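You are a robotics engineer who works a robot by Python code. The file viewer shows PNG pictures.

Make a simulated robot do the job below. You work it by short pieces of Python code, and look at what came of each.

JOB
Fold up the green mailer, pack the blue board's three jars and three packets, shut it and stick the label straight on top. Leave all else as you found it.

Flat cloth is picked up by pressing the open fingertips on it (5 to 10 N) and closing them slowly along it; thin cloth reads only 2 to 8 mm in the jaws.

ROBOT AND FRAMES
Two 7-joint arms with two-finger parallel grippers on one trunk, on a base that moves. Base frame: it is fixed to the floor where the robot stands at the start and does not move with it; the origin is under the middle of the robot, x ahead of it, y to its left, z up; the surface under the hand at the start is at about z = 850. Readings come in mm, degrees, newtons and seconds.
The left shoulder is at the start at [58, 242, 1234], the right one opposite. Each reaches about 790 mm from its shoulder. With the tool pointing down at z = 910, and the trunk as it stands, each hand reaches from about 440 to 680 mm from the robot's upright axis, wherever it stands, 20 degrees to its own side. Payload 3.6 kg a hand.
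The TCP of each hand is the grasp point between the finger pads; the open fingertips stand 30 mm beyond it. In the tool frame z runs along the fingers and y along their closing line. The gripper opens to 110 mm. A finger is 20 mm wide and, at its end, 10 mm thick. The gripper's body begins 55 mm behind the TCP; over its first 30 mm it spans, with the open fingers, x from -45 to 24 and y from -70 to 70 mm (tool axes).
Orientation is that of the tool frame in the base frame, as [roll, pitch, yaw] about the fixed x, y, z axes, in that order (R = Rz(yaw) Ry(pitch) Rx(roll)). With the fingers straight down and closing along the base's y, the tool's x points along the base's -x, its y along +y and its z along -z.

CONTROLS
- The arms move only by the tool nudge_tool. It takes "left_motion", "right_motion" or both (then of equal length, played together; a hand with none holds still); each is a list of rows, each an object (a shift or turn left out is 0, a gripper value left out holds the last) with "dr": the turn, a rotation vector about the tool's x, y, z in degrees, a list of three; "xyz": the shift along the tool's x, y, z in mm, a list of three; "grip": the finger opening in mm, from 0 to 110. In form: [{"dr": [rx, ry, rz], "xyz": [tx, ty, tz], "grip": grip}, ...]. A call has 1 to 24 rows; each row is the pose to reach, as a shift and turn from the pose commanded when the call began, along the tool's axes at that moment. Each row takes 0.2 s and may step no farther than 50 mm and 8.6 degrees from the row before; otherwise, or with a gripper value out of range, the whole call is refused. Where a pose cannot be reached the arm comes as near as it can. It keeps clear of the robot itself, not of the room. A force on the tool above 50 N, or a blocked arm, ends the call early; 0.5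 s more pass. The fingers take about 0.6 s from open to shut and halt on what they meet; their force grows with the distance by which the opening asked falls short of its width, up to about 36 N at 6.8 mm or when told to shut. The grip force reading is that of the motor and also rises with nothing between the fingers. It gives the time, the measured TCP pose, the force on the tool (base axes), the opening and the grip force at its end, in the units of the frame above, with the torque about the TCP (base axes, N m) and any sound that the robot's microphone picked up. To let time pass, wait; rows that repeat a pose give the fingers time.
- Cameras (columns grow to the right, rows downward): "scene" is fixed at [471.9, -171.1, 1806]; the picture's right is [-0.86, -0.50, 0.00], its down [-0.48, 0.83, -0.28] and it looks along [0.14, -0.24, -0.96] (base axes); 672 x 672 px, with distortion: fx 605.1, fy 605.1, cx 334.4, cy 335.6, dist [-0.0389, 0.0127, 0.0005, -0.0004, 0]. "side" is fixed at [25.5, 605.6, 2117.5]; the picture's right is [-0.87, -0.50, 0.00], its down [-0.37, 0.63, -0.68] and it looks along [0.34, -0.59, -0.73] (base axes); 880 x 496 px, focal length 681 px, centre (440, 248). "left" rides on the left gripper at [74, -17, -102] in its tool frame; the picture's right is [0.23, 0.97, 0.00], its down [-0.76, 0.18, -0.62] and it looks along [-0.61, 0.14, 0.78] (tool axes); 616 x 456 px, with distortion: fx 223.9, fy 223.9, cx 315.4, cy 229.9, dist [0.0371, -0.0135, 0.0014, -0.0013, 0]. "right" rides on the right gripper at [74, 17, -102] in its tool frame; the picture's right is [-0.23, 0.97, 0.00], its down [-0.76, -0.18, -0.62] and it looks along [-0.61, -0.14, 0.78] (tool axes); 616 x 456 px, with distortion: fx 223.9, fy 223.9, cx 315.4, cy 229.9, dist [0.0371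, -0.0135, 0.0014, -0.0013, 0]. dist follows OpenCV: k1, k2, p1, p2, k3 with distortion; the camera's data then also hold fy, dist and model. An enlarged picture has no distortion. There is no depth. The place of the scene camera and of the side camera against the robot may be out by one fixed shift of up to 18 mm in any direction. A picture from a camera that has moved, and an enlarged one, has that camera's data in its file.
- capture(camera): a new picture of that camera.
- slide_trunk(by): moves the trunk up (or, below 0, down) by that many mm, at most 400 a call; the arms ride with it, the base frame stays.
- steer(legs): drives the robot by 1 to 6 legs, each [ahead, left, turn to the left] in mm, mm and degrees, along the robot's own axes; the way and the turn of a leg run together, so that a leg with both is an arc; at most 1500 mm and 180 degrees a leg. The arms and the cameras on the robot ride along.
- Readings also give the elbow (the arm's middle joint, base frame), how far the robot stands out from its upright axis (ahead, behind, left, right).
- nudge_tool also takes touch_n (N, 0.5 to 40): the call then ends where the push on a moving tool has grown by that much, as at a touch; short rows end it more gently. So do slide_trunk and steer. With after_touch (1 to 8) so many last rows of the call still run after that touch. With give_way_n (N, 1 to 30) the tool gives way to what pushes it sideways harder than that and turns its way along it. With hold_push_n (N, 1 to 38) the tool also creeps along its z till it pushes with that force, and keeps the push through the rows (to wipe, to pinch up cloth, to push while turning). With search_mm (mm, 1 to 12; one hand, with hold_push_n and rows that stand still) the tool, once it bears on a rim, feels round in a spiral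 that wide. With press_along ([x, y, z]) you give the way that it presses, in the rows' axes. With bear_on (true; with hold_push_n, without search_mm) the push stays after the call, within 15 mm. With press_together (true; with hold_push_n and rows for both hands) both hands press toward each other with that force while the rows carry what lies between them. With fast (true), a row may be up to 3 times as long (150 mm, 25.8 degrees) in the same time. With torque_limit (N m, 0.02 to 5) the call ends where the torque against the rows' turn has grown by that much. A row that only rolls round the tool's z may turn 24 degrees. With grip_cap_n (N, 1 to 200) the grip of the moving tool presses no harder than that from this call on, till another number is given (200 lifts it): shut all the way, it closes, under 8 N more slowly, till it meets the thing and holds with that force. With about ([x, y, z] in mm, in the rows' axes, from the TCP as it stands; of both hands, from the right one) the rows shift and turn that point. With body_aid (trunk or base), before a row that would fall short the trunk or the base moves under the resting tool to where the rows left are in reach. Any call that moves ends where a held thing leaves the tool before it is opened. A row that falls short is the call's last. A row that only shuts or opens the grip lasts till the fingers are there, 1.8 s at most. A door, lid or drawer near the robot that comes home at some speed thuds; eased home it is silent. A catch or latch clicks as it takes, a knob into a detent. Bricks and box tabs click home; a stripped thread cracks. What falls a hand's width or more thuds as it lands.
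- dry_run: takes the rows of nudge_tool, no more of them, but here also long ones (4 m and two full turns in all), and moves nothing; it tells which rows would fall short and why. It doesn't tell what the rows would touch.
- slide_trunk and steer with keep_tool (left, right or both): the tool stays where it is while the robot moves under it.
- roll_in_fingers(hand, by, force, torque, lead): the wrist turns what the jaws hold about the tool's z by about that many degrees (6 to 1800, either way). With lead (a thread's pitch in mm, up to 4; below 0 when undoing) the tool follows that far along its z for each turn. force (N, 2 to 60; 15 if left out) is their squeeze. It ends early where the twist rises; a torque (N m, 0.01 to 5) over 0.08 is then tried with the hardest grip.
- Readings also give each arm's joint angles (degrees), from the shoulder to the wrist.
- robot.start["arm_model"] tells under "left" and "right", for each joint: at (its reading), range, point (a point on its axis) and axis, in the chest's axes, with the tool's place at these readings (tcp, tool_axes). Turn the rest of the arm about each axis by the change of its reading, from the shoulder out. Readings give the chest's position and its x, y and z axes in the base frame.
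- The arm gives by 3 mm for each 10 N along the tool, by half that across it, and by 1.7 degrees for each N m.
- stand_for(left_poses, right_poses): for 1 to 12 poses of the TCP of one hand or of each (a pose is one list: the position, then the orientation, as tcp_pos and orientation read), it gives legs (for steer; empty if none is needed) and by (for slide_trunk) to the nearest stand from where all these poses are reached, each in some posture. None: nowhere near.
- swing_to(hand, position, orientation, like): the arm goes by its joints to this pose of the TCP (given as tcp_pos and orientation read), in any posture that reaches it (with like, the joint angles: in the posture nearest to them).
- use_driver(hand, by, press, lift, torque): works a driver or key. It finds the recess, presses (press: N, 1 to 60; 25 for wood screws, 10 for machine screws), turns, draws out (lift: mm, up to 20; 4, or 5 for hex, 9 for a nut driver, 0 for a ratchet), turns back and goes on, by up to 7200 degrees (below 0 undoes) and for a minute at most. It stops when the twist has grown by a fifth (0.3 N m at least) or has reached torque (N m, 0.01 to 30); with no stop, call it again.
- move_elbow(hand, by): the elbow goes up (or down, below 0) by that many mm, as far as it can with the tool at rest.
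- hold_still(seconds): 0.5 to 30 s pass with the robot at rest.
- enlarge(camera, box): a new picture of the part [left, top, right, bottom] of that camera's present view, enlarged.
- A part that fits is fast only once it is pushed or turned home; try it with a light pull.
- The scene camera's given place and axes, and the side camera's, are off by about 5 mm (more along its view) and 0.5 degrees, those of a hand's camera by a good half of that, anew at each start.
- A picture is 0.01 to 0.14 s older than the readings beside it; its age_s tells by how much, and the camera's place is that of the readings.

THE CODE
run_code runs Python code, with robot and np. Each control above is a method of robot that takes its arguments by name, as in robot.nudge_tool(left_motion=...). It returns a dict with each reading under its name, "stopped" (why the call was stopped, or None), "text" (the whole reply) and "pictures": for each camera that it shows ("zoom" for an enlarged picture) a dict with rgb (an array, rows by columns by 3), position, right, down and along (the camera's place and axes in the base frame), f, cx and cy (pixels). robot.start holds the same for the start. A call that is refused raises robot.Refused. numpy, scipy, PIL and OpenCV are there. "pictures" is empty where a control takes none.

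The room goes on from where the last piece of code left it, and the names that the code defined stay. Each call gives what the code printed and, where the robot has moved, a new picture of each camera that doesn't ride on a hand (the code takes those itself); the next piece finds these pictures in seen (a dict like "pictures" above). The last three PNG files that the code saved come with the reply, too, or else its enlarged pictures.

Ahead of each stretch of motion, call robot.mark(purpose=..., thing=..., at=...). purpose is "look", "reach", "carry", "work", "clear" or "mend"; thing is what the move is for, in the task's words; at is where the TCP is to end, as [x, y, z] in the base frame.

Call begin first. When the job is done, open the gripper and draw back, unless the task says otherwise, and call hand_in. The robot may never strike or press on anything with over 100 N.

Request:
begin()

```text
The code runs in /workdir/runs/start0.
time: 0.0
left_tcp_pos: [280.0, -89.0, 961.6]
left_orientation: [-179.9, 0.1, 161.7]
left_contact_force: [-0.3, -0.5, 0.2]
left_torque: [0.04, 0.01, -0.01]
left_width: 110.1
left_gripper_force: 0.1
left_joint angles: [81.7, -4.2, -94.7, 106.6, 111.0, -110.5, 128.7]
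left_elbow: [357.2, 188.9, 1154.3]
right_tcp_pos: [463.7, -457.2, 1089.0]
right_orientation: [180.0, 0.0, 180.0]
right_contact_force: [-0.2, -0.1, -0.2]
right_torque: [0.01, 0.0, 0.03]
right_width: 110.1
right_gripper_force: 0.1
right_joint angles: [87.6, -13.3, 70.8, 91.4, 46.8, 136.6, 53.0]
right_elbow: [365.7, -200.1, 1197.1]
trunk travel left (down, up): [-350.0, 413.0]
robot x, y, heading: [-1.2, 1.1, -0.3]
stands out: [523.0, 292.0, 299.0, 527.0]
chest position: [39.6, 0.2, 1236.7]
chest axes: [[0.9942, 0.0, -0.1071], [0.0, 1.0, 0.0002], [0.1071, -0.0001, 0.9942]]
at 0 s; pictures: scene, side
```

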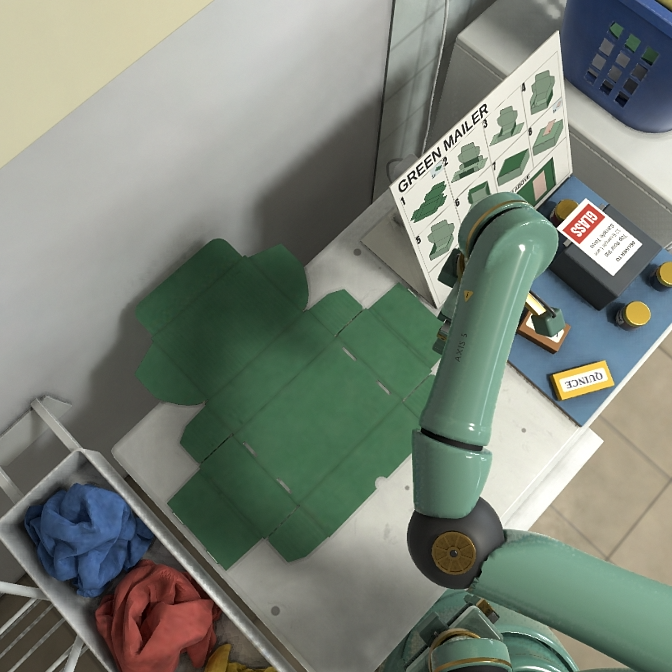

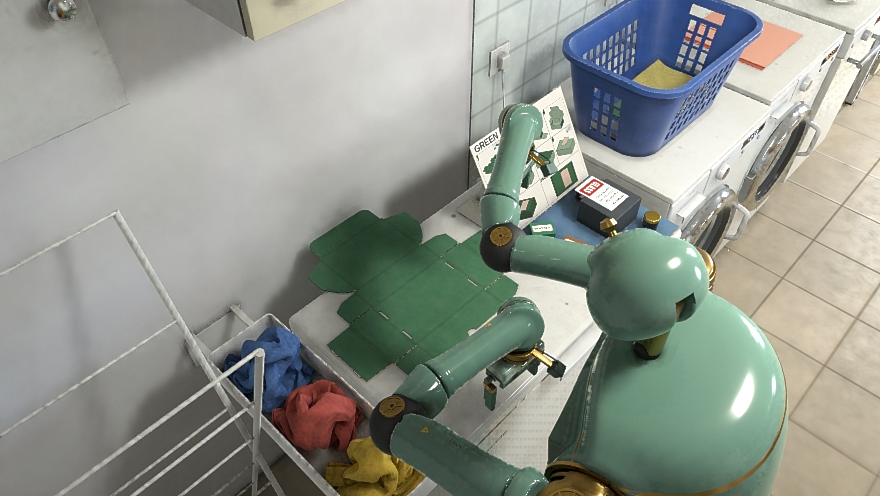

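```python
from PIL import Image
import cv2, json
def save(p,name):
    Image.fromarray(p['rgb']).save(name)
for k,v in robot.start.items():
    if k not in('pictures','text'): print(k, v)
r=robot.enlarge(camera='scene',box=[380,20,600,240]); save(r['pictures']['zoom'],'a.png'); print(r['text'])
r=robot.capture(camera='right'); save(r['pictures']['right'],'b.png'); print(r['text'])
r=robot.capture(camera='left'); save(r['pictures']['left'],'c.png'); print(r['text'])
```

```text
stopped None
time 0.0
left_tcp_pos [280.0, -89.0, 961.6]
left_orientation [-179.9, 0.1, 161.7]
left_contact_force [-0.3, -0.5, 0.2]
left_torque [0.04, 0.01, -0.01]
left_width 110.1
left_gripper_force 0.1
left_joint angles [81.7, -4.2, -94.7, 106.6, 111.0, -110.5, 128.7]
left_elbow [357.2, 188.9, 1154.3]
right_tcp_pos [463.7, -457.2, 1089.0]
right_orientation [180.0, 0.0, 180.0]
right_contact_force [-0.2, -0.1, -0.2]
right_torque [0.01, 0.0, 0.03]
right_width 110.1
right_gripper_force 0.1
right_joint angles [87.6, -13.3, 70.8, 91.4, 46.8, 136.6, 53.0]
right_elbow [365.7, -200.1, 1197.1]
trunk travel left (down, up) [-350.0, 413.0]
robot x, y, heading [-1.2, 1.1, -0.3]
stands out [523.0, 292.0, 299.0, 527.0]
chest position [39.6, 0.2, 1236.7]
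chest axes [[0.9942, 0.0, -0.1071], [0.0, 1.0, 0.0002], [0.1071, -0.0001, 0.9942]]
arm_model {'left': {'at': [81.69, -4.2, -94.66, 106.56, 110.98, -110.52, 128.66], 'range': [[-66.0, 170.0], [-23.0, 147.0], [-147.0, 147.0], [2.0, 144.0], [-164.0, 164.0], [-164.0, 164.0], [-172.0, 172.0]], 'point': [[19.3, 173.9, 0.2], [19.3, 241.9, 0.2], [111.7, 235.0, -13.3], [324.8, 190.0, -46.7], [318.3, 93.8, -53.6], [247.5, -88.7, -58.7], [253.4, -88.7, -113.4]], 'axis': [[0.0, -1.0, 0.0001], [0.144, 0.0001, 0.9896], [-0.9869, 0.0733, 0.1436], [-0.1376, 0.0809, -0.9872], [0.3618, 0.9319, 0.0259], [-0.5219, 0.7269, 0.4463], [-0.1075, 0.0005, 0.9942]], 'slides': [False, False, False, False, False, False, False], 'tcp': [267.9, -88.8, -247.6], 'tool_axes': [[-0.9434, 0.3155, -0.1021], [0.3137, 0.9489, 0.0335], [0.1075, -0.0005, -0.9942]]}, 'right': {'at': [87.58, -13.31, 70.85, 91.45, 46.76, 136.62, 52.98], 'range': [[-66.0, 170.0], [-23.0, 147.0], [-147.0, 147.0], [2.0, 144.0], [-164.0, 164.0], [-164.0, 164.0], [-172.0, 172.0]], 'point': [[19.3, -173.5, 0.2], [19.3, -241.5, 0.2], [110.3, -220.0, -3.6], [329.4, -196.5, -3.1], [376.9, -275.7, 25.4], [417.3, -456.8, 88.0], [423.3, -456.9, 33.3]], 'axis': [[0.0, -1.0, 0.0001], [-0.0417, -0.0001, -0.9991], [0.9723, 0.2302, -0.0406], [0.0361, -0.3194, -0.9469], [0.2063, -0.9248, 0.3198], [0.7414, -0.5215, -0.4223], [0.1077, -0.001, -0.9942]], 'slides': [False, False, False, False, False, False, False], 'tcp': [437.8, -457.0, -100.9], 'tool_axes': [[-0.9942, -0.0006, -0.1077], [-0.0005, 1.0, -0.0011], [0.1077, -0.001, -0.9942]]}}
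2.98 times; it has an f, cx and cy of its own
taken
taken
at 0 s; pictures: a.png, b.png, c.png
```

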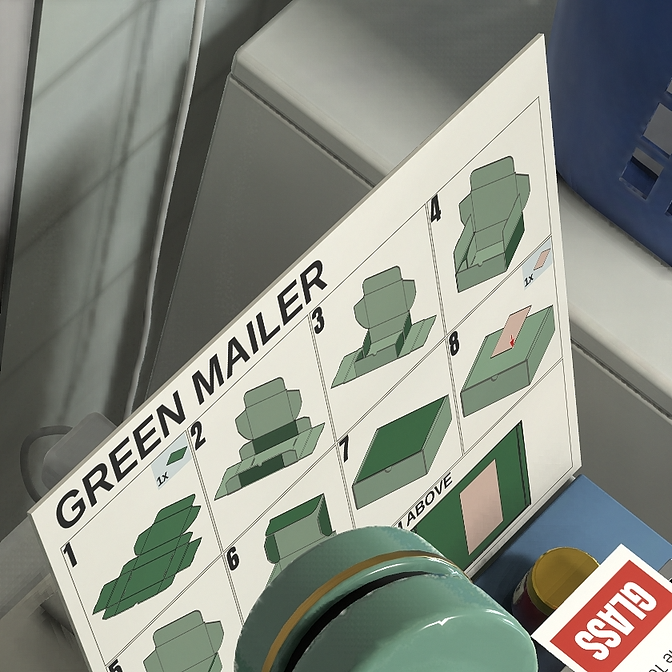

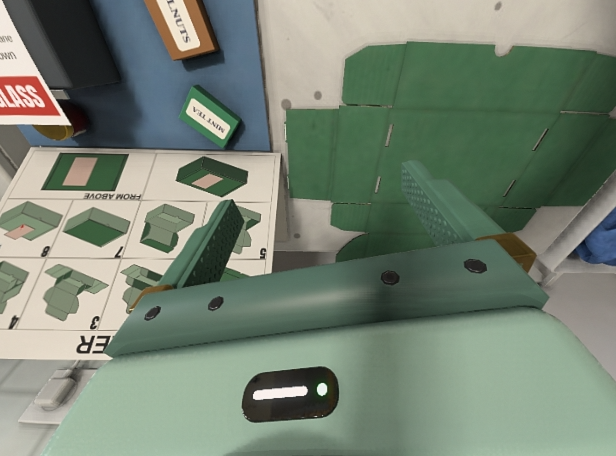

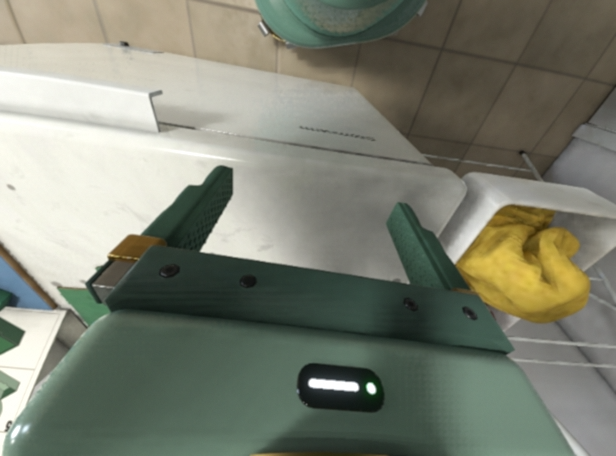

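```python
def zoom(cam,box,name,rot=0):
    r=robot.enlarge(camera=cam,box=box); p=r['pictures']['zoom']
    a=p['rgb']
    if rot: a=np.rot90(a,rot)
    Image.fromarray(np.ascontiguousarray(a)).save(name); return p
p=zoom('right',[0,135,290,365],'a.png',2)
p=zoom('right',[130,140,280,250],'b.png',2)
p=zoom('right',[0,140,150,250],'c.png',2)
print({k:v for k,v in p.items() if k!='rgb'}, p['rgb'].shape)
```

```text
{'position': array([ 390.5, -439.4, 1190.4]), 'right': array([ 2.260e-01,  9.741e-01, -4.000e-04]), 'down': array([ 0.7616, -0.1765,  0.6236]), 'along': array([ 0.6073, -0.1413, -0.7818]), 'f': 943.1, 'cx': 1297.9, 'cy': 373.1, 'age_s': 0.041} (456, 616, 3)
at 0 s; pictures: a.png, b.png, c.png
```

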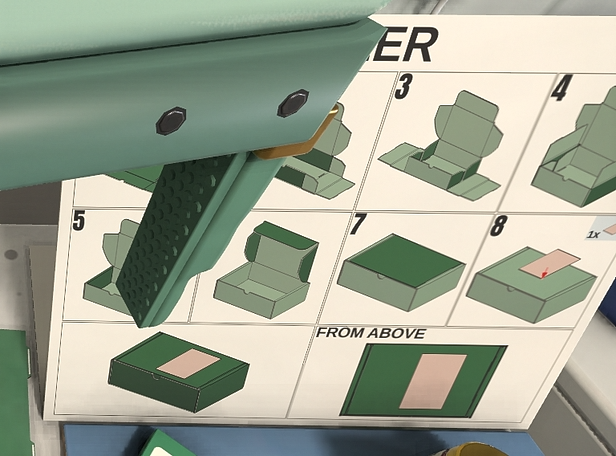

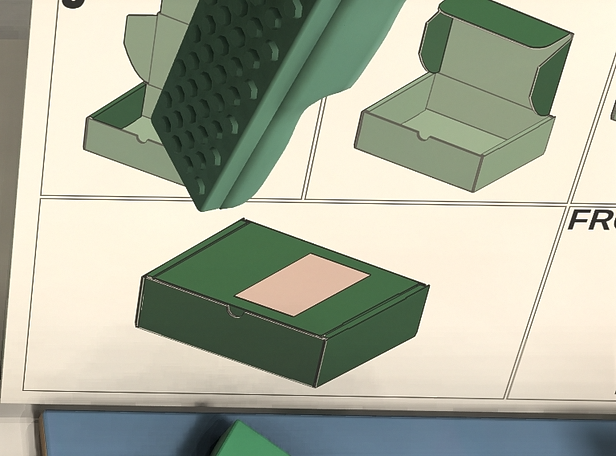

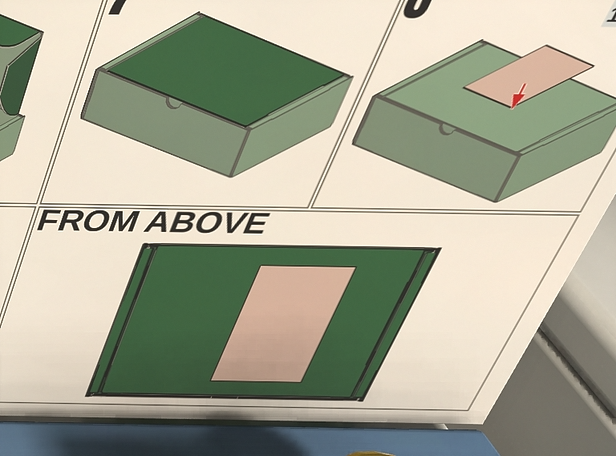

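```python
p=zoom('scene',[440,115,530,205],'a.png')
p=zoom('scene',[495,55,585,145],'b.png')
p=zoom('scene',[395,165,500,270],'c.png')
```

```text
at 0 s; pictures: a.png, b.png, c.png
```

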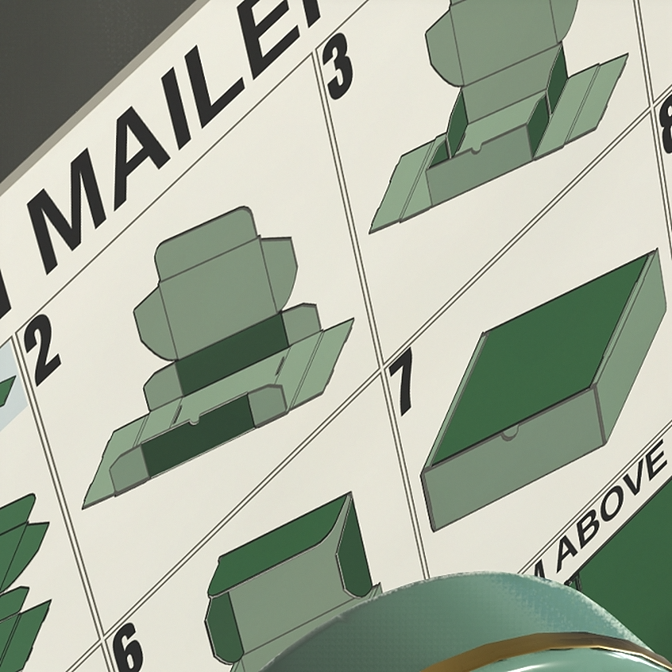

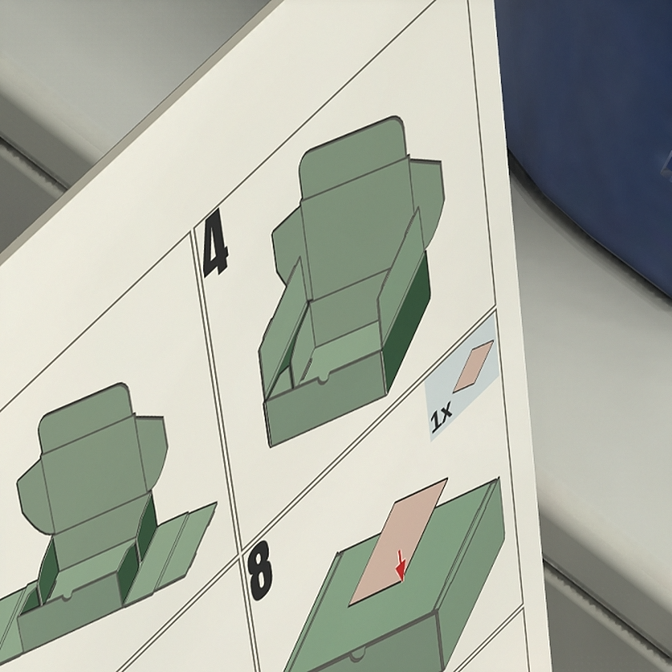

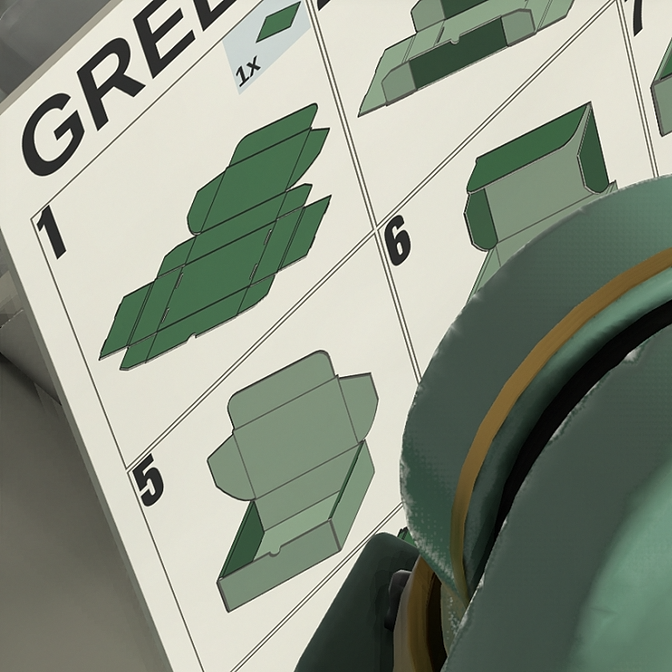

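```python
Z1=zoom('scene',[110,220,470,580],'a.png')
Z2=zoom('scene',[472,160,672,430],'b.png')
Z3=zoom('side',[280,180,580,400],'c.png')
```

```text
at 0 s; pictures: a.png, b.png, c.png
```

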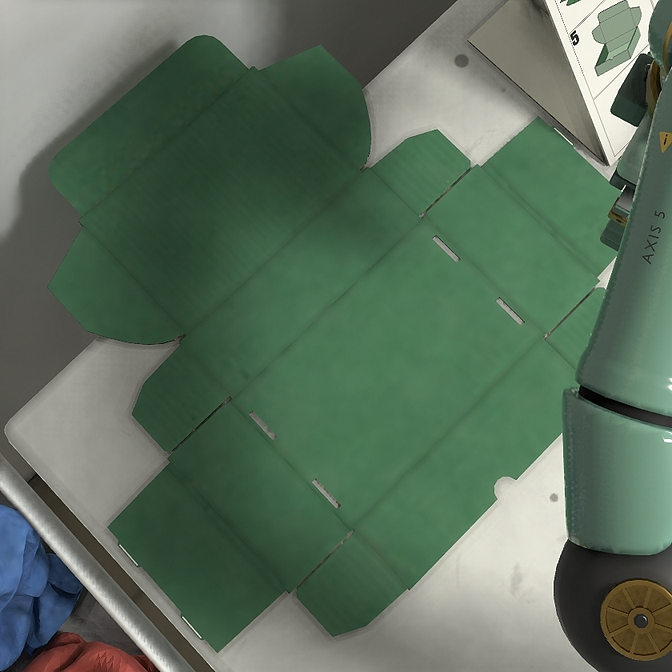

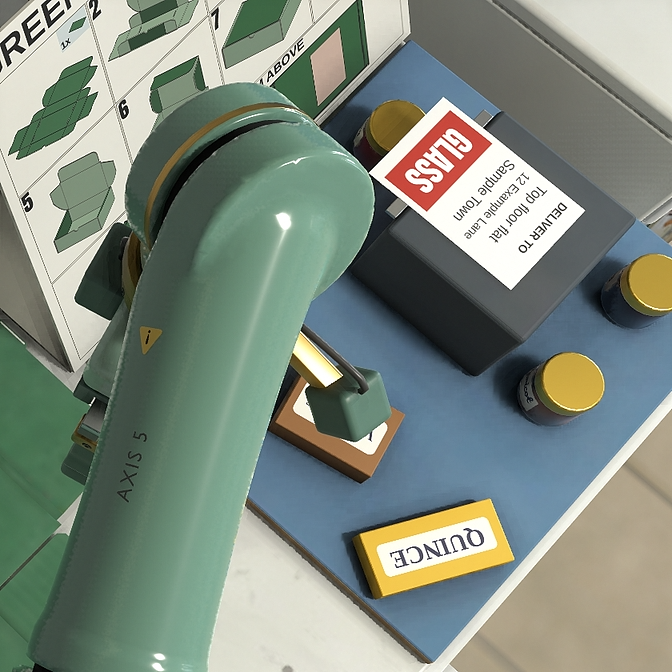

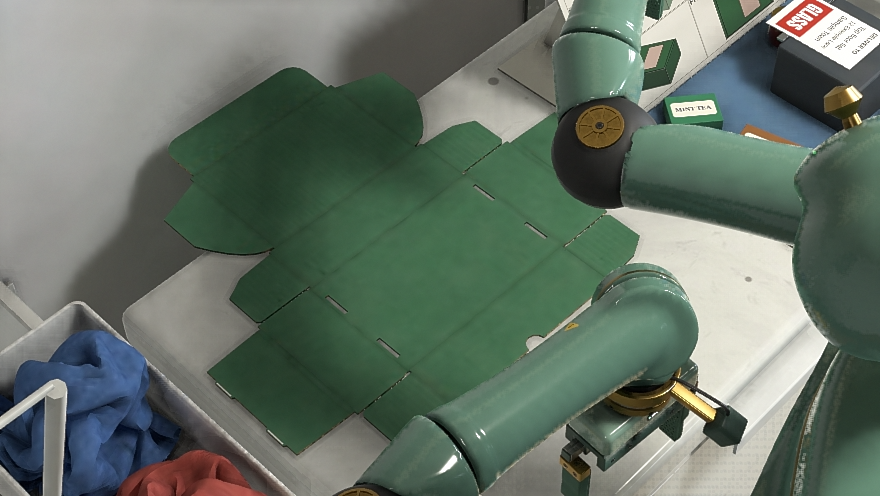

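```python
from scipy.spatial.transform import Rotation as Rot
np.set_printoptions(precision=1,suppress=True,linewidth=150)
def camK(p):
    return np.array([[p['f'],0,p['cx']],[0,p.get('fy',p['f']),p['cy']],[0,0,1.]])
def camD(p):
    d=p.get('dist',None)
    return np.zeros(5) if d is None else np.array(d,float)
def camR(p): return np.array([p['right'],p['down'],p['along']],float)
def proj(p,X):
    X=np.asarray(X,float); sh=X.shape[:-1]
    c=(X.reshape(-1,3)-np.array(p['position']))@camR(p).T
    x=c[:,0]/c[:,2]; y=c[:,1]/c[:,2]
    k1,k2,p1,p2,k3=camD(p); r2=x*x+y*y
    f=1+k1*r2+k2*r2*r2+k3*r2**3
    xd=x*f+2*p1*x*y+p2*(r2+2*x*x); yd=y*f+p1*(r2+2*y*y)+2*p2*x*y
    K=camK(p); u=K[0,0]*xd+K[0,2]; v=K[1,1]*yd+K[1,2]
    bad=(c[:,2]<1)|((r2>3.5)&(abs(k1)>0)); u[bad]=-1e4; v[bad]=-1e4
    return np.stack([u,v],-1).reshape(*sh,2)
def ray(p,uv):
    n=cv2.undistortPoints(np.array([[uv]],float),camK(p),camD(p))[0,0]
    d=camR(p).T@np.array([n[0],n[1],1.]); return np.array(p['position'],float),d/np.linalg.norm(d)
def onz(p,uv,z):
    o,d=ray(p,uv); return o+d*(z-o[2])/d[2]
def tri(*obs):
    A=np.zeros((3,3));b=np.zeros(3);rs=[]
    for p,uv in obs:
        o,d=ray(p,uv);M=np.eye(3)-np.outer(d,d);A+=M;b+=M@o;rs.append((o,M))
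    X=np.linalg.solve(A,b); return X,[round(float(np.linalg.norm(M@(X-o))),1) for o,M in rs]
def rect(p,x0,x1,y0,y1,z,s=2,grid=50,name=None):
    xs=np.arange(x1,x0,-1/s); ys=np.arange(y1,y0,-1/s)
    X,Y=np.meshgrid(xs,ys,indexing='ij')
    uv=proj(p,np.stack([X,Y,np.full_like(X,z)],-1)).astype(np.float32)
    im=cv2.remap(p['rgb'],uv[...,0],uv[...,1],cv2.INTER_CUBIC)
    if grid:
        for x in range(int(np.ceil(x0/grid))*grid,int(x1),grid):
            r=int((x1-x)*s); cv2.line(im,(0,r),(12,r),(255,0,0),1); cv2.putText(im,str(x),(14,r+4),0,0.4,(255,0,0),1)
            for y in range(int(np.ceil(y0/grid))*grid,int(y1),grid):
                cv2.drawMarker(im,(int((y1-y)*s),r),(255,0,0),cv2.MARKER_CROSS,5,1)
        for y in range(int(np.ceil(y0/grid))*grid,int(y1),grid):
            c=int((y1-y)*s); cv2.line(im,(c,0),(c,12),(255,0,0),1); cv2.putText(im,str(y),(c-14,24),0,0.4,(255,0,0),1)
    if name: Image.fromarray(im).save(name)
    return im
S0=robot.start['pictures']['scene']; D0=robot.start['pictures']['side']
print({k:v for k,v in S0.items() if k!='rgb'}); print({k:v for k,v in D0.items() if k!='rgb'})
rect(S0,100,1000,-900,250,850,1,100,'a.png')
rect(D0,100,1000,-900,250,850,1,100,'b.png')
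pairs={'slot1':((433,237),(474,185)),'slot2':((522,323),(546,237)),'baseBL':((229,399),(309,288)),'baseFL':((351,534),(409,374)),'innerFL':((219,653),(298,455)),'innerBL':((108,527),(207,373)),'lidL':((48,286),(165,220)),'lidR':((321,45),(388,74)),'lidcornL':((181,339),(272,250)),'lidcornR':((364,169),(418,144)),'earBR':((436,129),(477,121)),'earBL':((132,413),(230,298)),'tuckL':((80,221),(190,177)),'tuckR':((252,68),(330,86))}
for k,(a,b) in pairs.items(): print(k,*tri((Z1,a),(Z3,b)))
```

```text
{'position': array([ 471.9, -171.1, 1806. ]), 'right': array([-0.9, -0.5,  0. ]), 'down': array([-0.5,  0.8, -0.3]), 'along': array([ 0.1, -0.2, -1. ]), 'f': 605.1, 'cx': 334.4, 'cy': 335.6, 'fy': 605.1, 'dist': array([-0.,  0.,  0., -0.,  0.]), 'model': 'radial', 'age_s': 0.059}
{'position': array([  25.5,  605.6, 2117.5]), 'right': array([-0.9, -0.5,  0. ]), 'down': array([-0.4,  0.6, -0.7]), 'along': array([ 0.3, -0.6, -0.7]), 'f': 681.4, 'cx': 440.0, 'cy': 248.0, 'age_s': 0.071}
slot1 [ 592.8 -403.2  824.2] [0.3, 0.3]
slot2 [ 485.1 -373.6  827.8] [0.6, 0.6]
baseBL [ 672.7 -187.5  823.9] [0.4, 0.4]
baseFL [ 521.9 -144.4  827.3] [0.6, 0.6]
innerFL [566.5  -9.9 826.3] [0.8, 0.8]
innerBL [702.6 -45.6 822.3] [0.8, 0.8]
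lidL [ 869.3 -190.9  817.4] [1.4, 1.4]
lidR [ 782.7 -519.6  809.3] [1.8, 1.8]
lidcornL [ 737.5 -210.7  823.8] [1.1, 1.1]
lidcornR [ 681.1 -427.7  822.3] [0.7, 0.7]
earBR [ 643.  -497.1  818.4] [0.3, 0.3]
earBL [ 738.8 -135.1  822.8] [0.9, 0.9]
tuckL [ 879.7 -254.5  821. ] [0.5, 0.5]
tuckR [ 827.7 -463.3  814.1] [0.3, 0.3]
at 0 s; pictures: a.png, b.png
```

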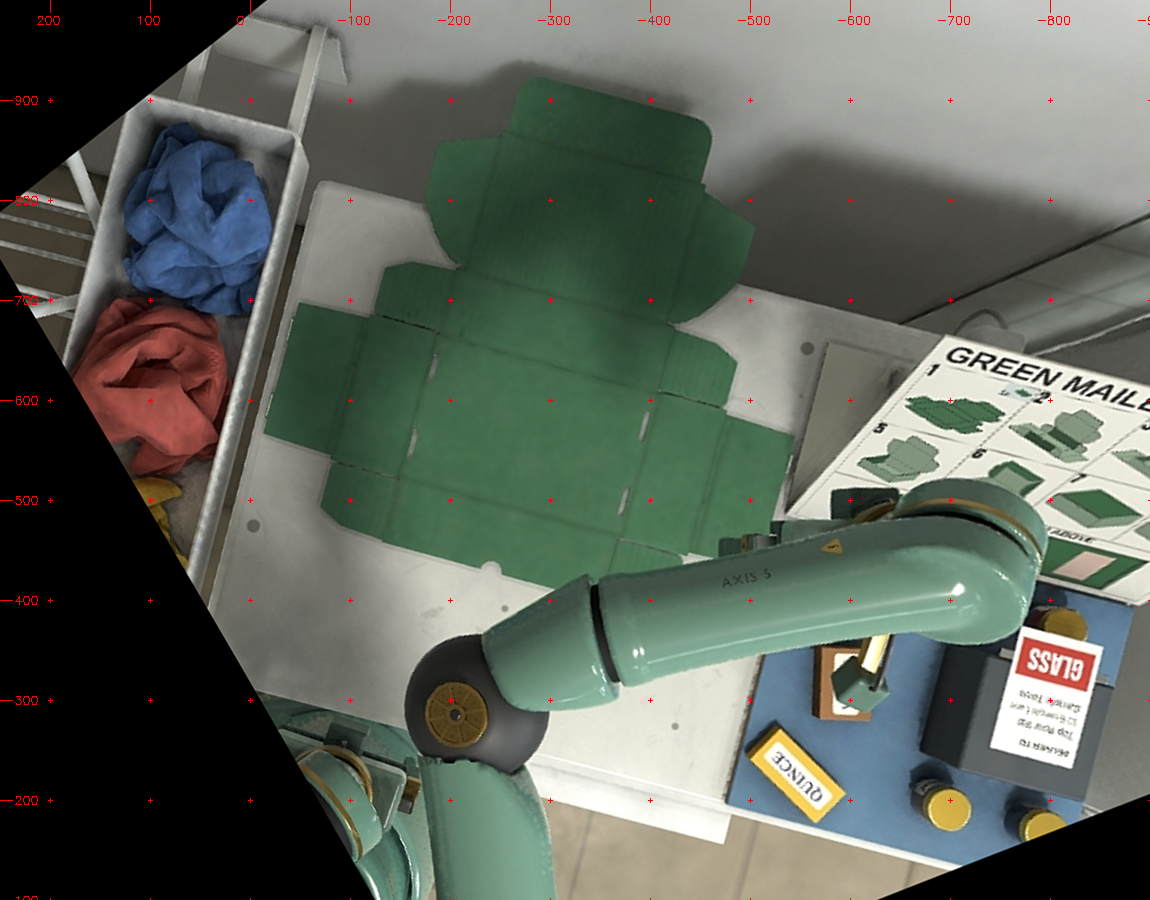

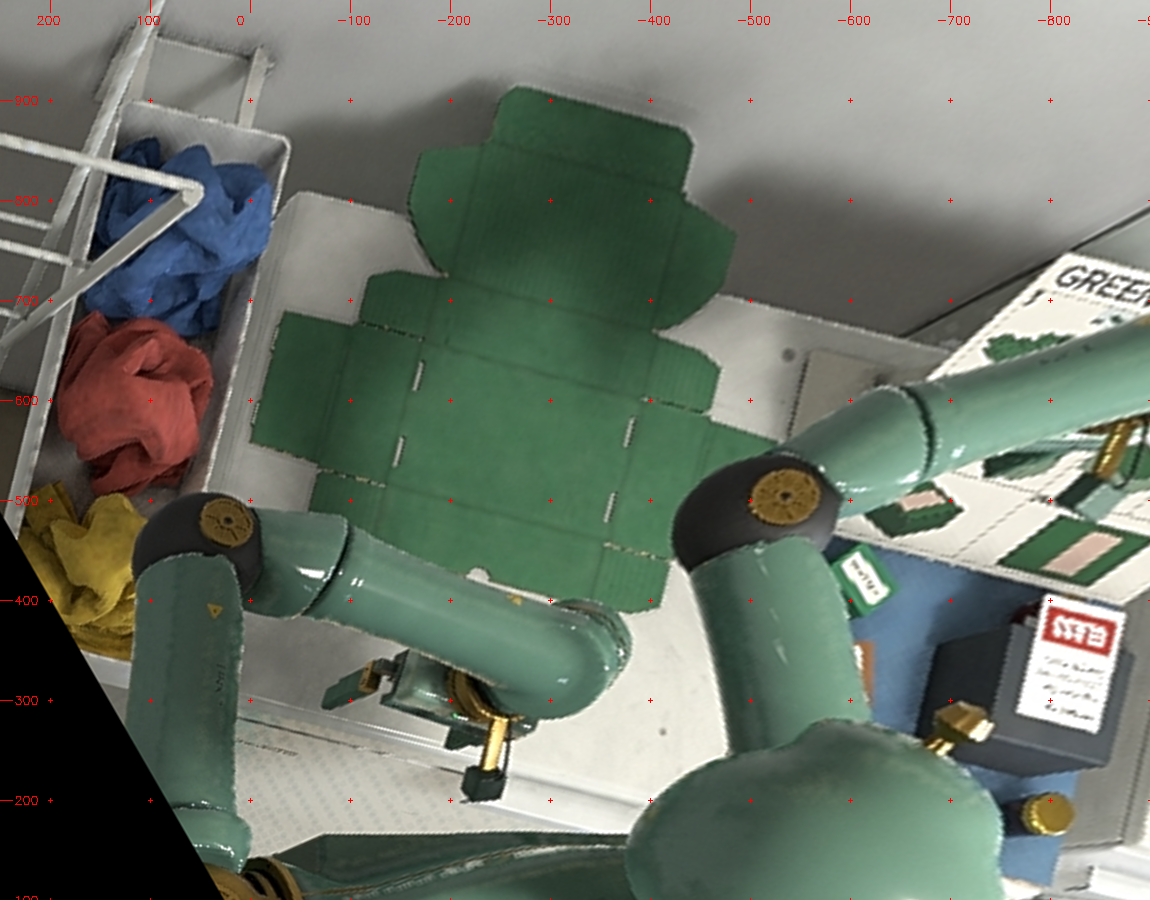

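```python
R0=robot.capture(camera='right')['pictures']['right']
L0=robot.capture(camera='left')['pictures']['left']
Z4=zoom('right',[270,20,616,276],'a.png')
Z5=zoom('right',[270,80,450,215],'b.png')
rect(R0,300,800,-700,0,850,1.5,50,'c.png')
```

```text
at 0 s; pictures: a.png, b.png, c.png
```

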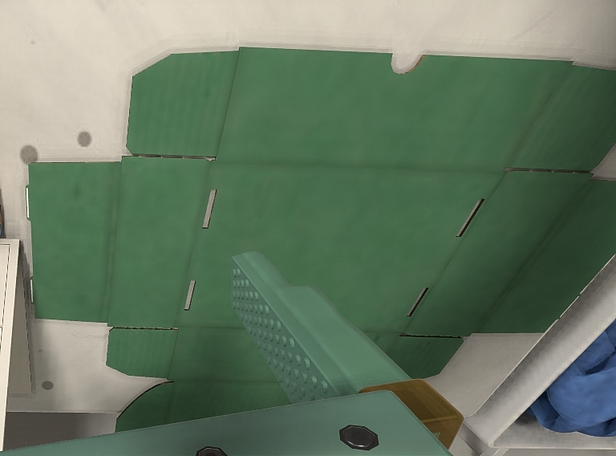

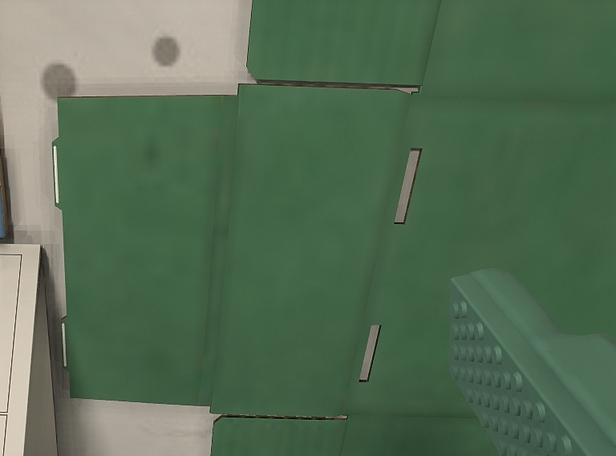

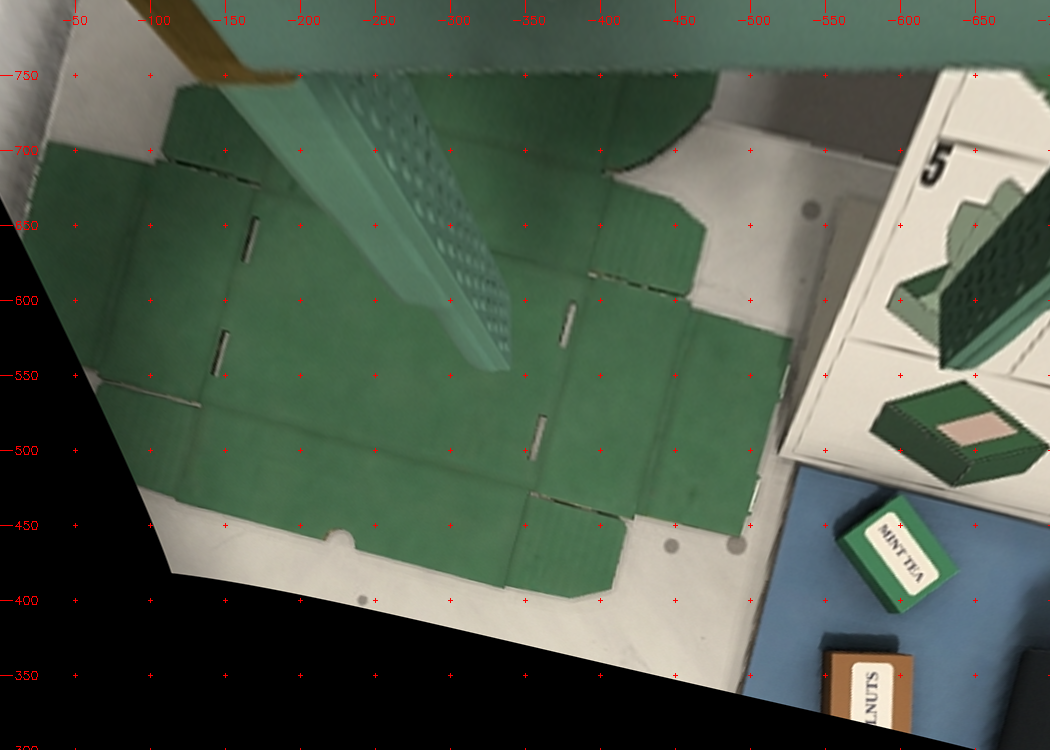

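```python
import time
SZ={'scene':(672,672),'side':(880,496),'left':(616,456),'right':(616,456)}
CORR={}
def fix(p,cam):
    p=dict(p); p['cam']=cam
    if cam in CORR and not p.get('fixed'):
        dR,dt=CORR[cam]  # in camera axes
        R=camR(p); p['position']=np.array(p['position'])+R.T@dt
        R2=dR@R; p['right'],p['down'],p['along']=R2; p['fixed']=True
    return p
def cap(cam): return fix(robot.capture(camera=cam)['pictures'][cam],cam)
def enl(cam,box): return fix(robot.enlarge(camera=cam,box=[int(b) for b in box])['pictures']['zoom'],cam)
def mosaic(cam,P,mag=3.5):
    base=cap(cam); uv=proj(base,P); W,H=SZ[cam]
    ok=(uv[...,0]>=0)&(uv[...,0]<W)&(uv[...,1]>=0)&(uv[...,1]<H)
    out=cv2.remap(base['rgb'],uv[...,0].astype(np.float32),uv[...,1].astype(np.float32),cv2.INTER_CUBIC)
    if not ok.any(): return out
    u0,u1=uv[ok][:,0].min(),uv[ok][:,0].max(); v0,v1=uv[ok][:,1].min(),uv[ok][:,1].max()
    tw,th=W/mag,H/mag
    nu=int(np.ceil((u1-u0)/(tw*.85))); nv=int(np.ceil((v1-v0)/(th*.85)))
    for i in range(nu):
        for j in range(nv):
            a0,a1=u0+(u1-u0)*i/nu,u0+(u1-u0)*(i+1)/nu; b0,b1=v0+(v1-v0)*j/nv,v0+(v1-v0)*(j+1)/nv
            m=ok&(uv[...,0]>=a0)&(uv[...,0]<=a1)&(uv[...,1]>=b0)&(uv[...,1]<=b1)
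            if not m.any(): continue
            l=np.clip((a0+a1)/2-tw/2,0,W-tw); t=np.clip((b0+b1)/2-th/2,0,H-th)
            z=enl(cam,[l,t,l+tw,t+th]); q=proj(z,P).astype(np.float32)
            m&=(q[...,0]>=0)&(q[...,0]<W-1)&(q[...,1]>=0)&(q[...,1]<H-1)
            im=cv2.remap(z['rgb'],q[...,0],q[...,1],cv2.INTER_LINEAR); out[m]=im[m]
    return out
def frame(o,ang):
    c,s=np.cos(np.radians(ang)),np.sin(np.radians(ang))
    T=np.eye(4);T[:3,:3]=[[c,-s,0],[s,c,0],[0,0,1]];T[:3,3]=o;return T
def app(T,X): return np.asarray(X,float)@T[:3,:3].T+T[:3,3]
def topview(cam,T,x0,x1,y0,y1,z,s,name=None,grid=20,mag=3.5,gain=1.0):
    xs=np.arange(x1,x0,-1/s); ys=np.arange(y1,y0,-1/s)
    X,Y=np.meshgrid(xs,ys,indexing='ij')
    im=mosaic(cam,app(T,np.stack([X,Y,np.full_like(X,z)],-1)),mag)
    if gain!=1: im=np.clip(255*(im/255.)**(1/gain),0,255).astype(np.uint8)
    raw=im.copy()
    if grid:
        for x in range(int(np.ceil(x0/grid))*grid,int(x1),grid):
            r=int(round((x1-x)*s)); cv2.line(im,(0,r),(8,r),(255,0,0),1); cv2.putText(im,str(x),(10,r+4),0,0.35,(255,0,0),1)
            for y in range(int(np.ceil(y0/grid))*grid,int(y1),grid):
                cv2.circle(im,(int(round((y1-y)*s)),r),1 if (x and y) else 2,(255,0,0),-1)
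        for y in range(int(np.ceil(y0/grid))*grid,int(y1),grid):
            c=int(round((y1-y)*s)); cv2.line(im,(c,0),(c,8),(255,0,0),1); cv2.putText(im,str(y),(c-12,20),0,0.35,(255,0,0),1)
    if name: Image.fromarray(im).save(name)
    return raw
B0=frame([571,-263,850],-14.3)
t=time.time()
M_r=topview('right',B0,-170,250,-290,290,2,2.5,'a.png',gain=1.3)
M_s=topview('scene',B0,-170,380,-290,290,2,2.5,'b.png',gain=1.3)
M_d=topview('side',B0,-170,380,-290,290,2,2.5,'c.png',gain=1.3)
print(time.time()-t)
```

```text
71.58468127250671
at 0 s; pictures: a.png, b.png, c.png
```

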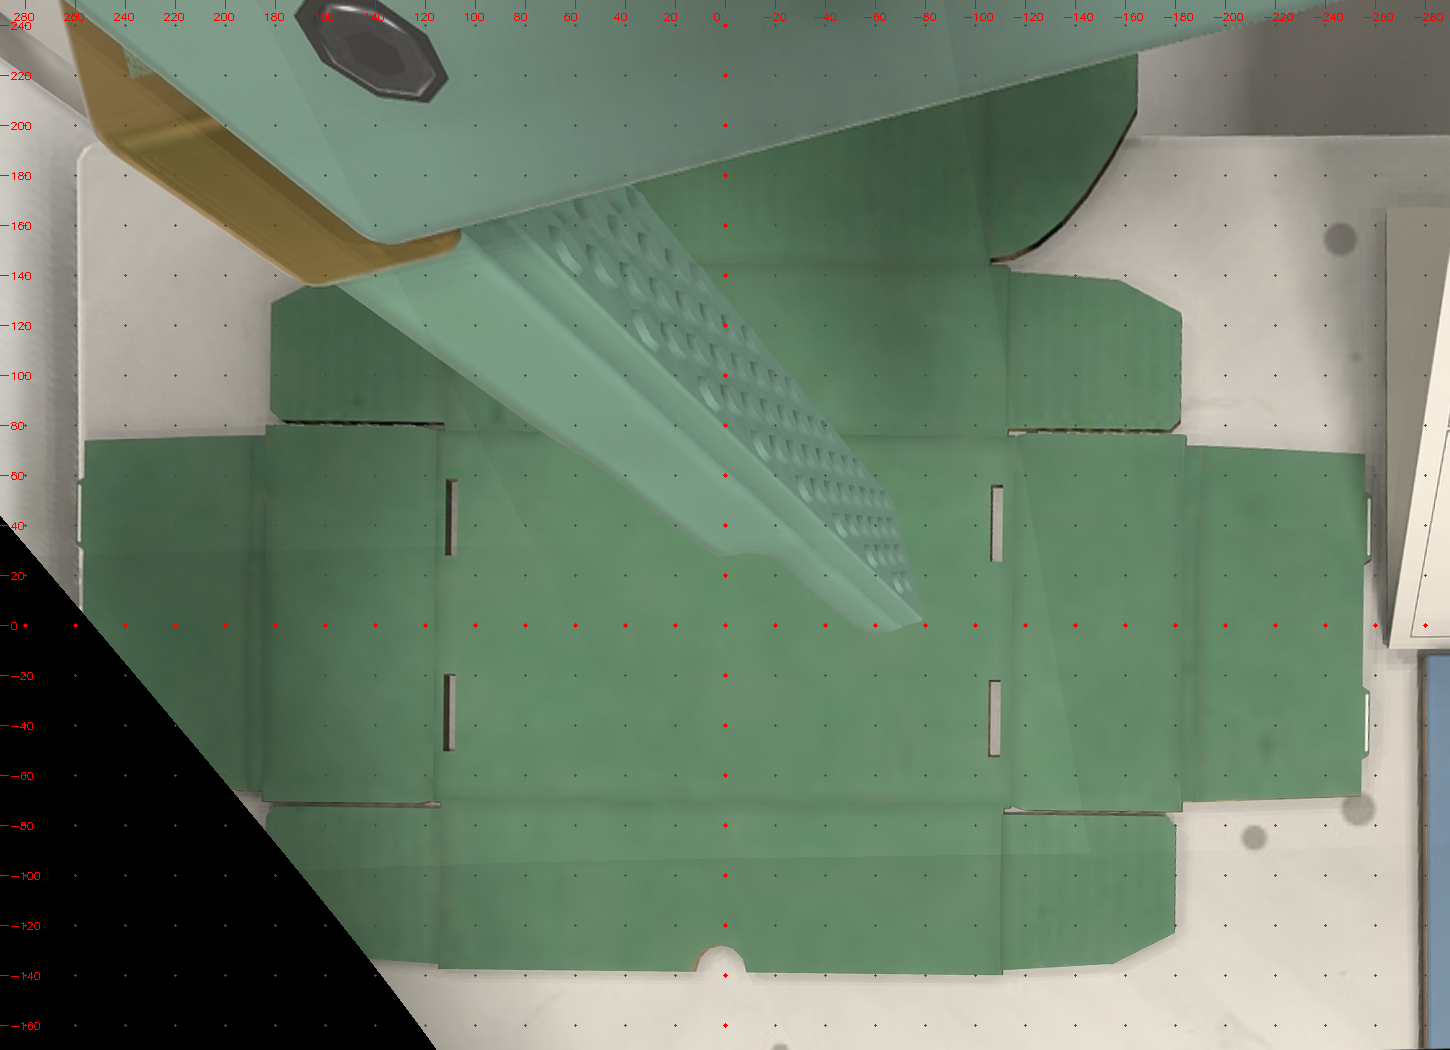

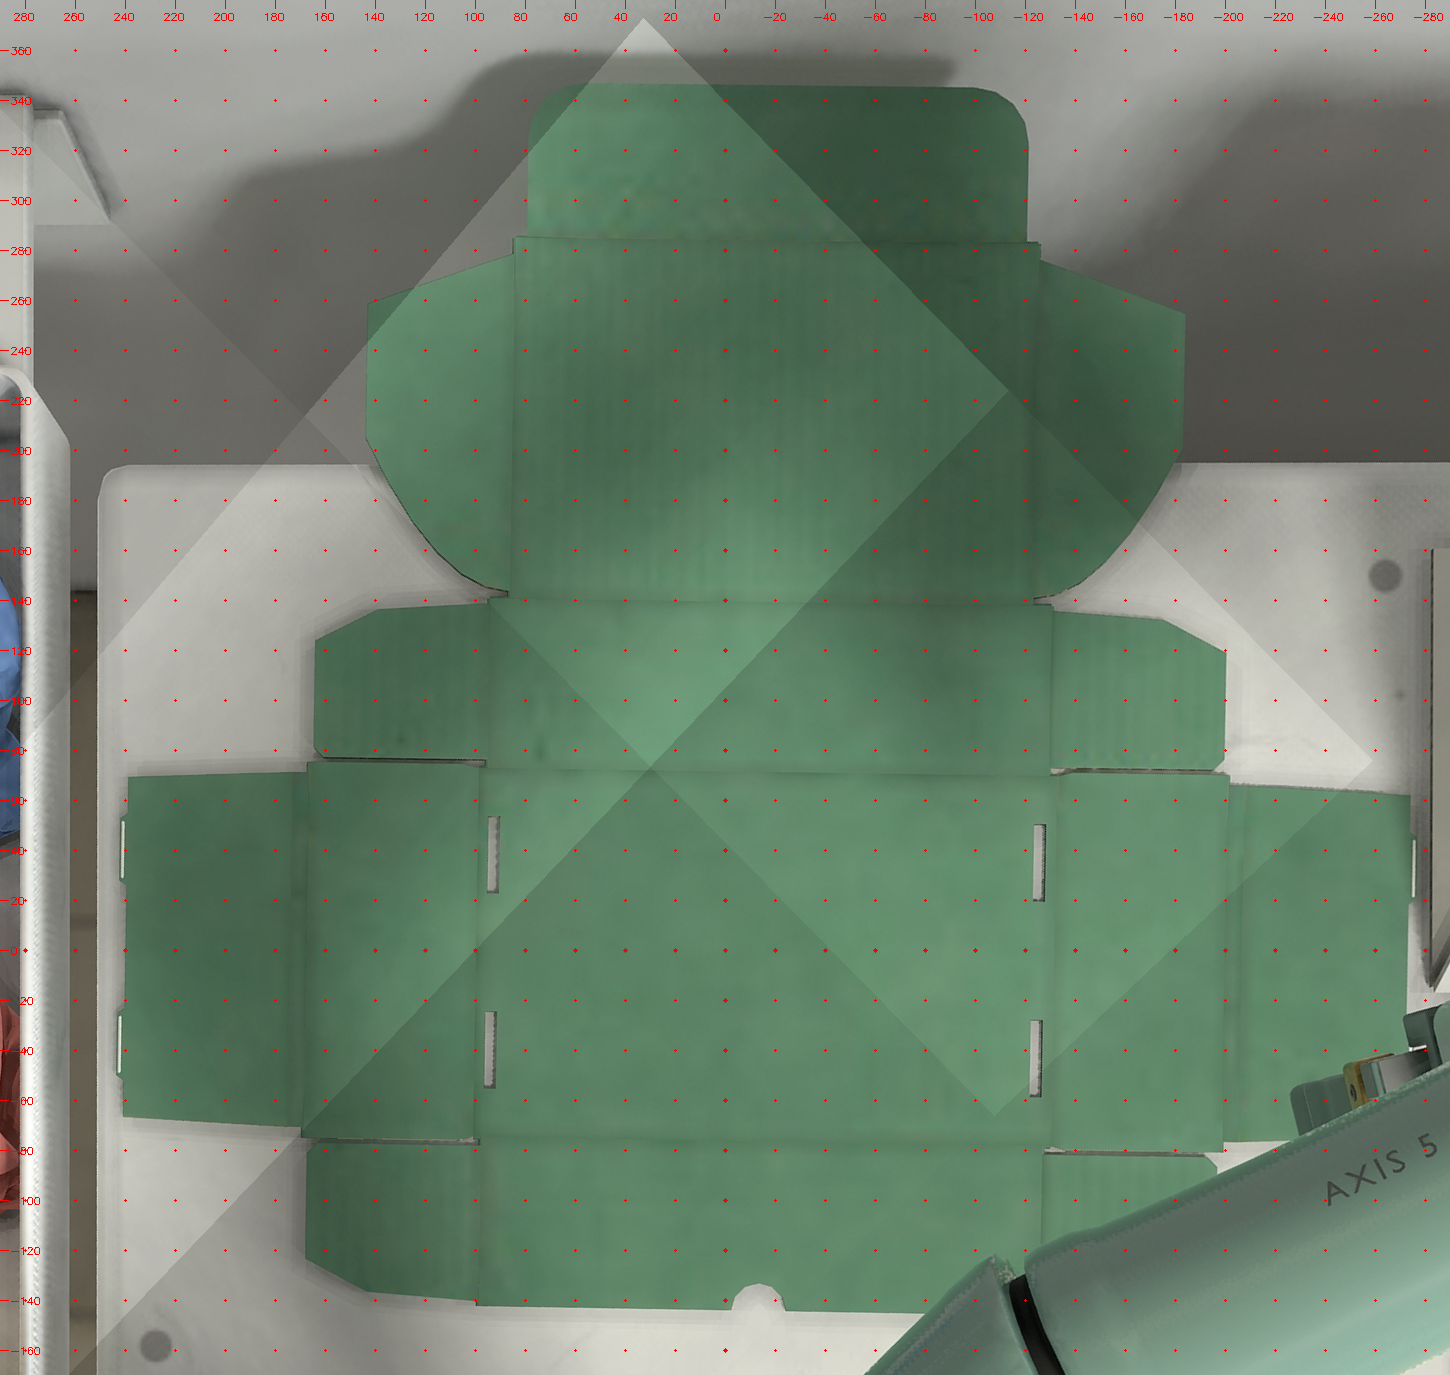

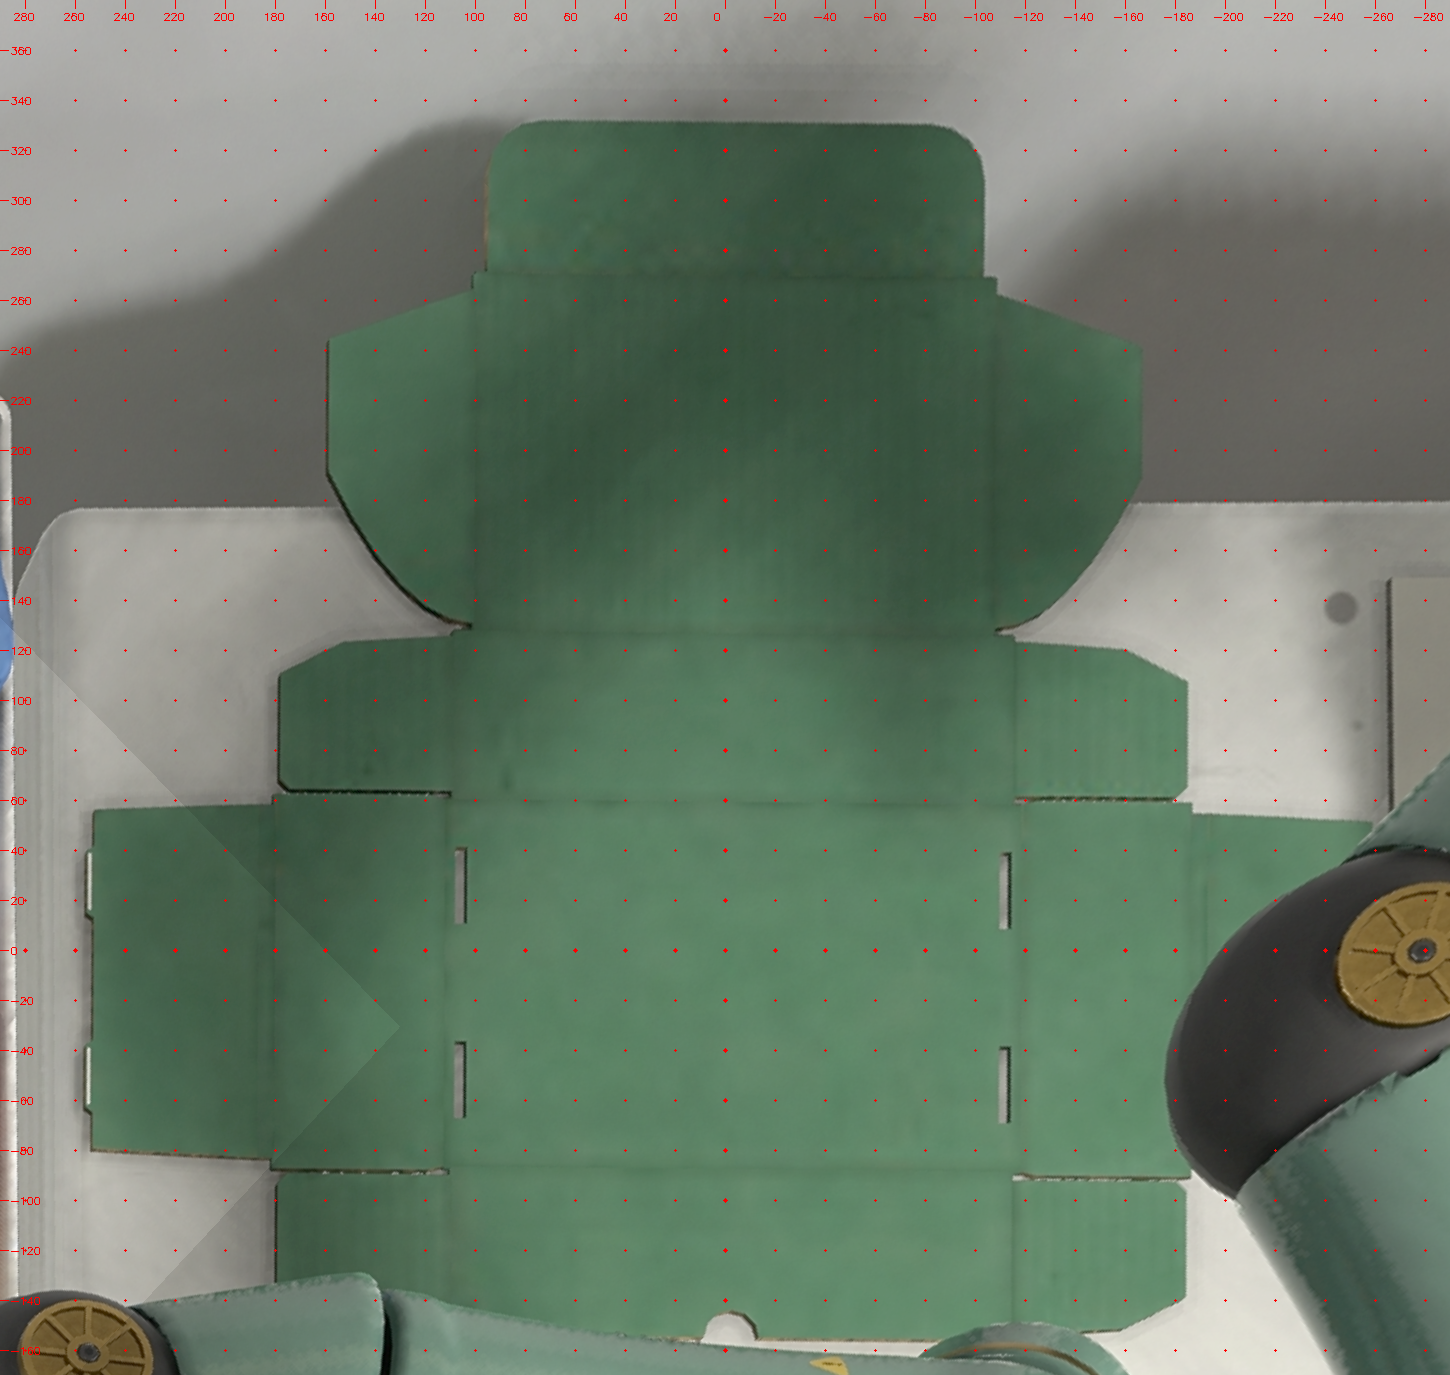

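```python
p=zoom('left',[120,140,280,260],'a.png')
p=zoom('side',[500,150,700,270],'b.png')
p=zoom('side',[460,290,600,420],'c.png')
print([m for m in dir(robot) if not m.startswith('_')])
```

```text
['Refused', 'start']
at 0 s; pictures: a.png, b.png, c.png
```

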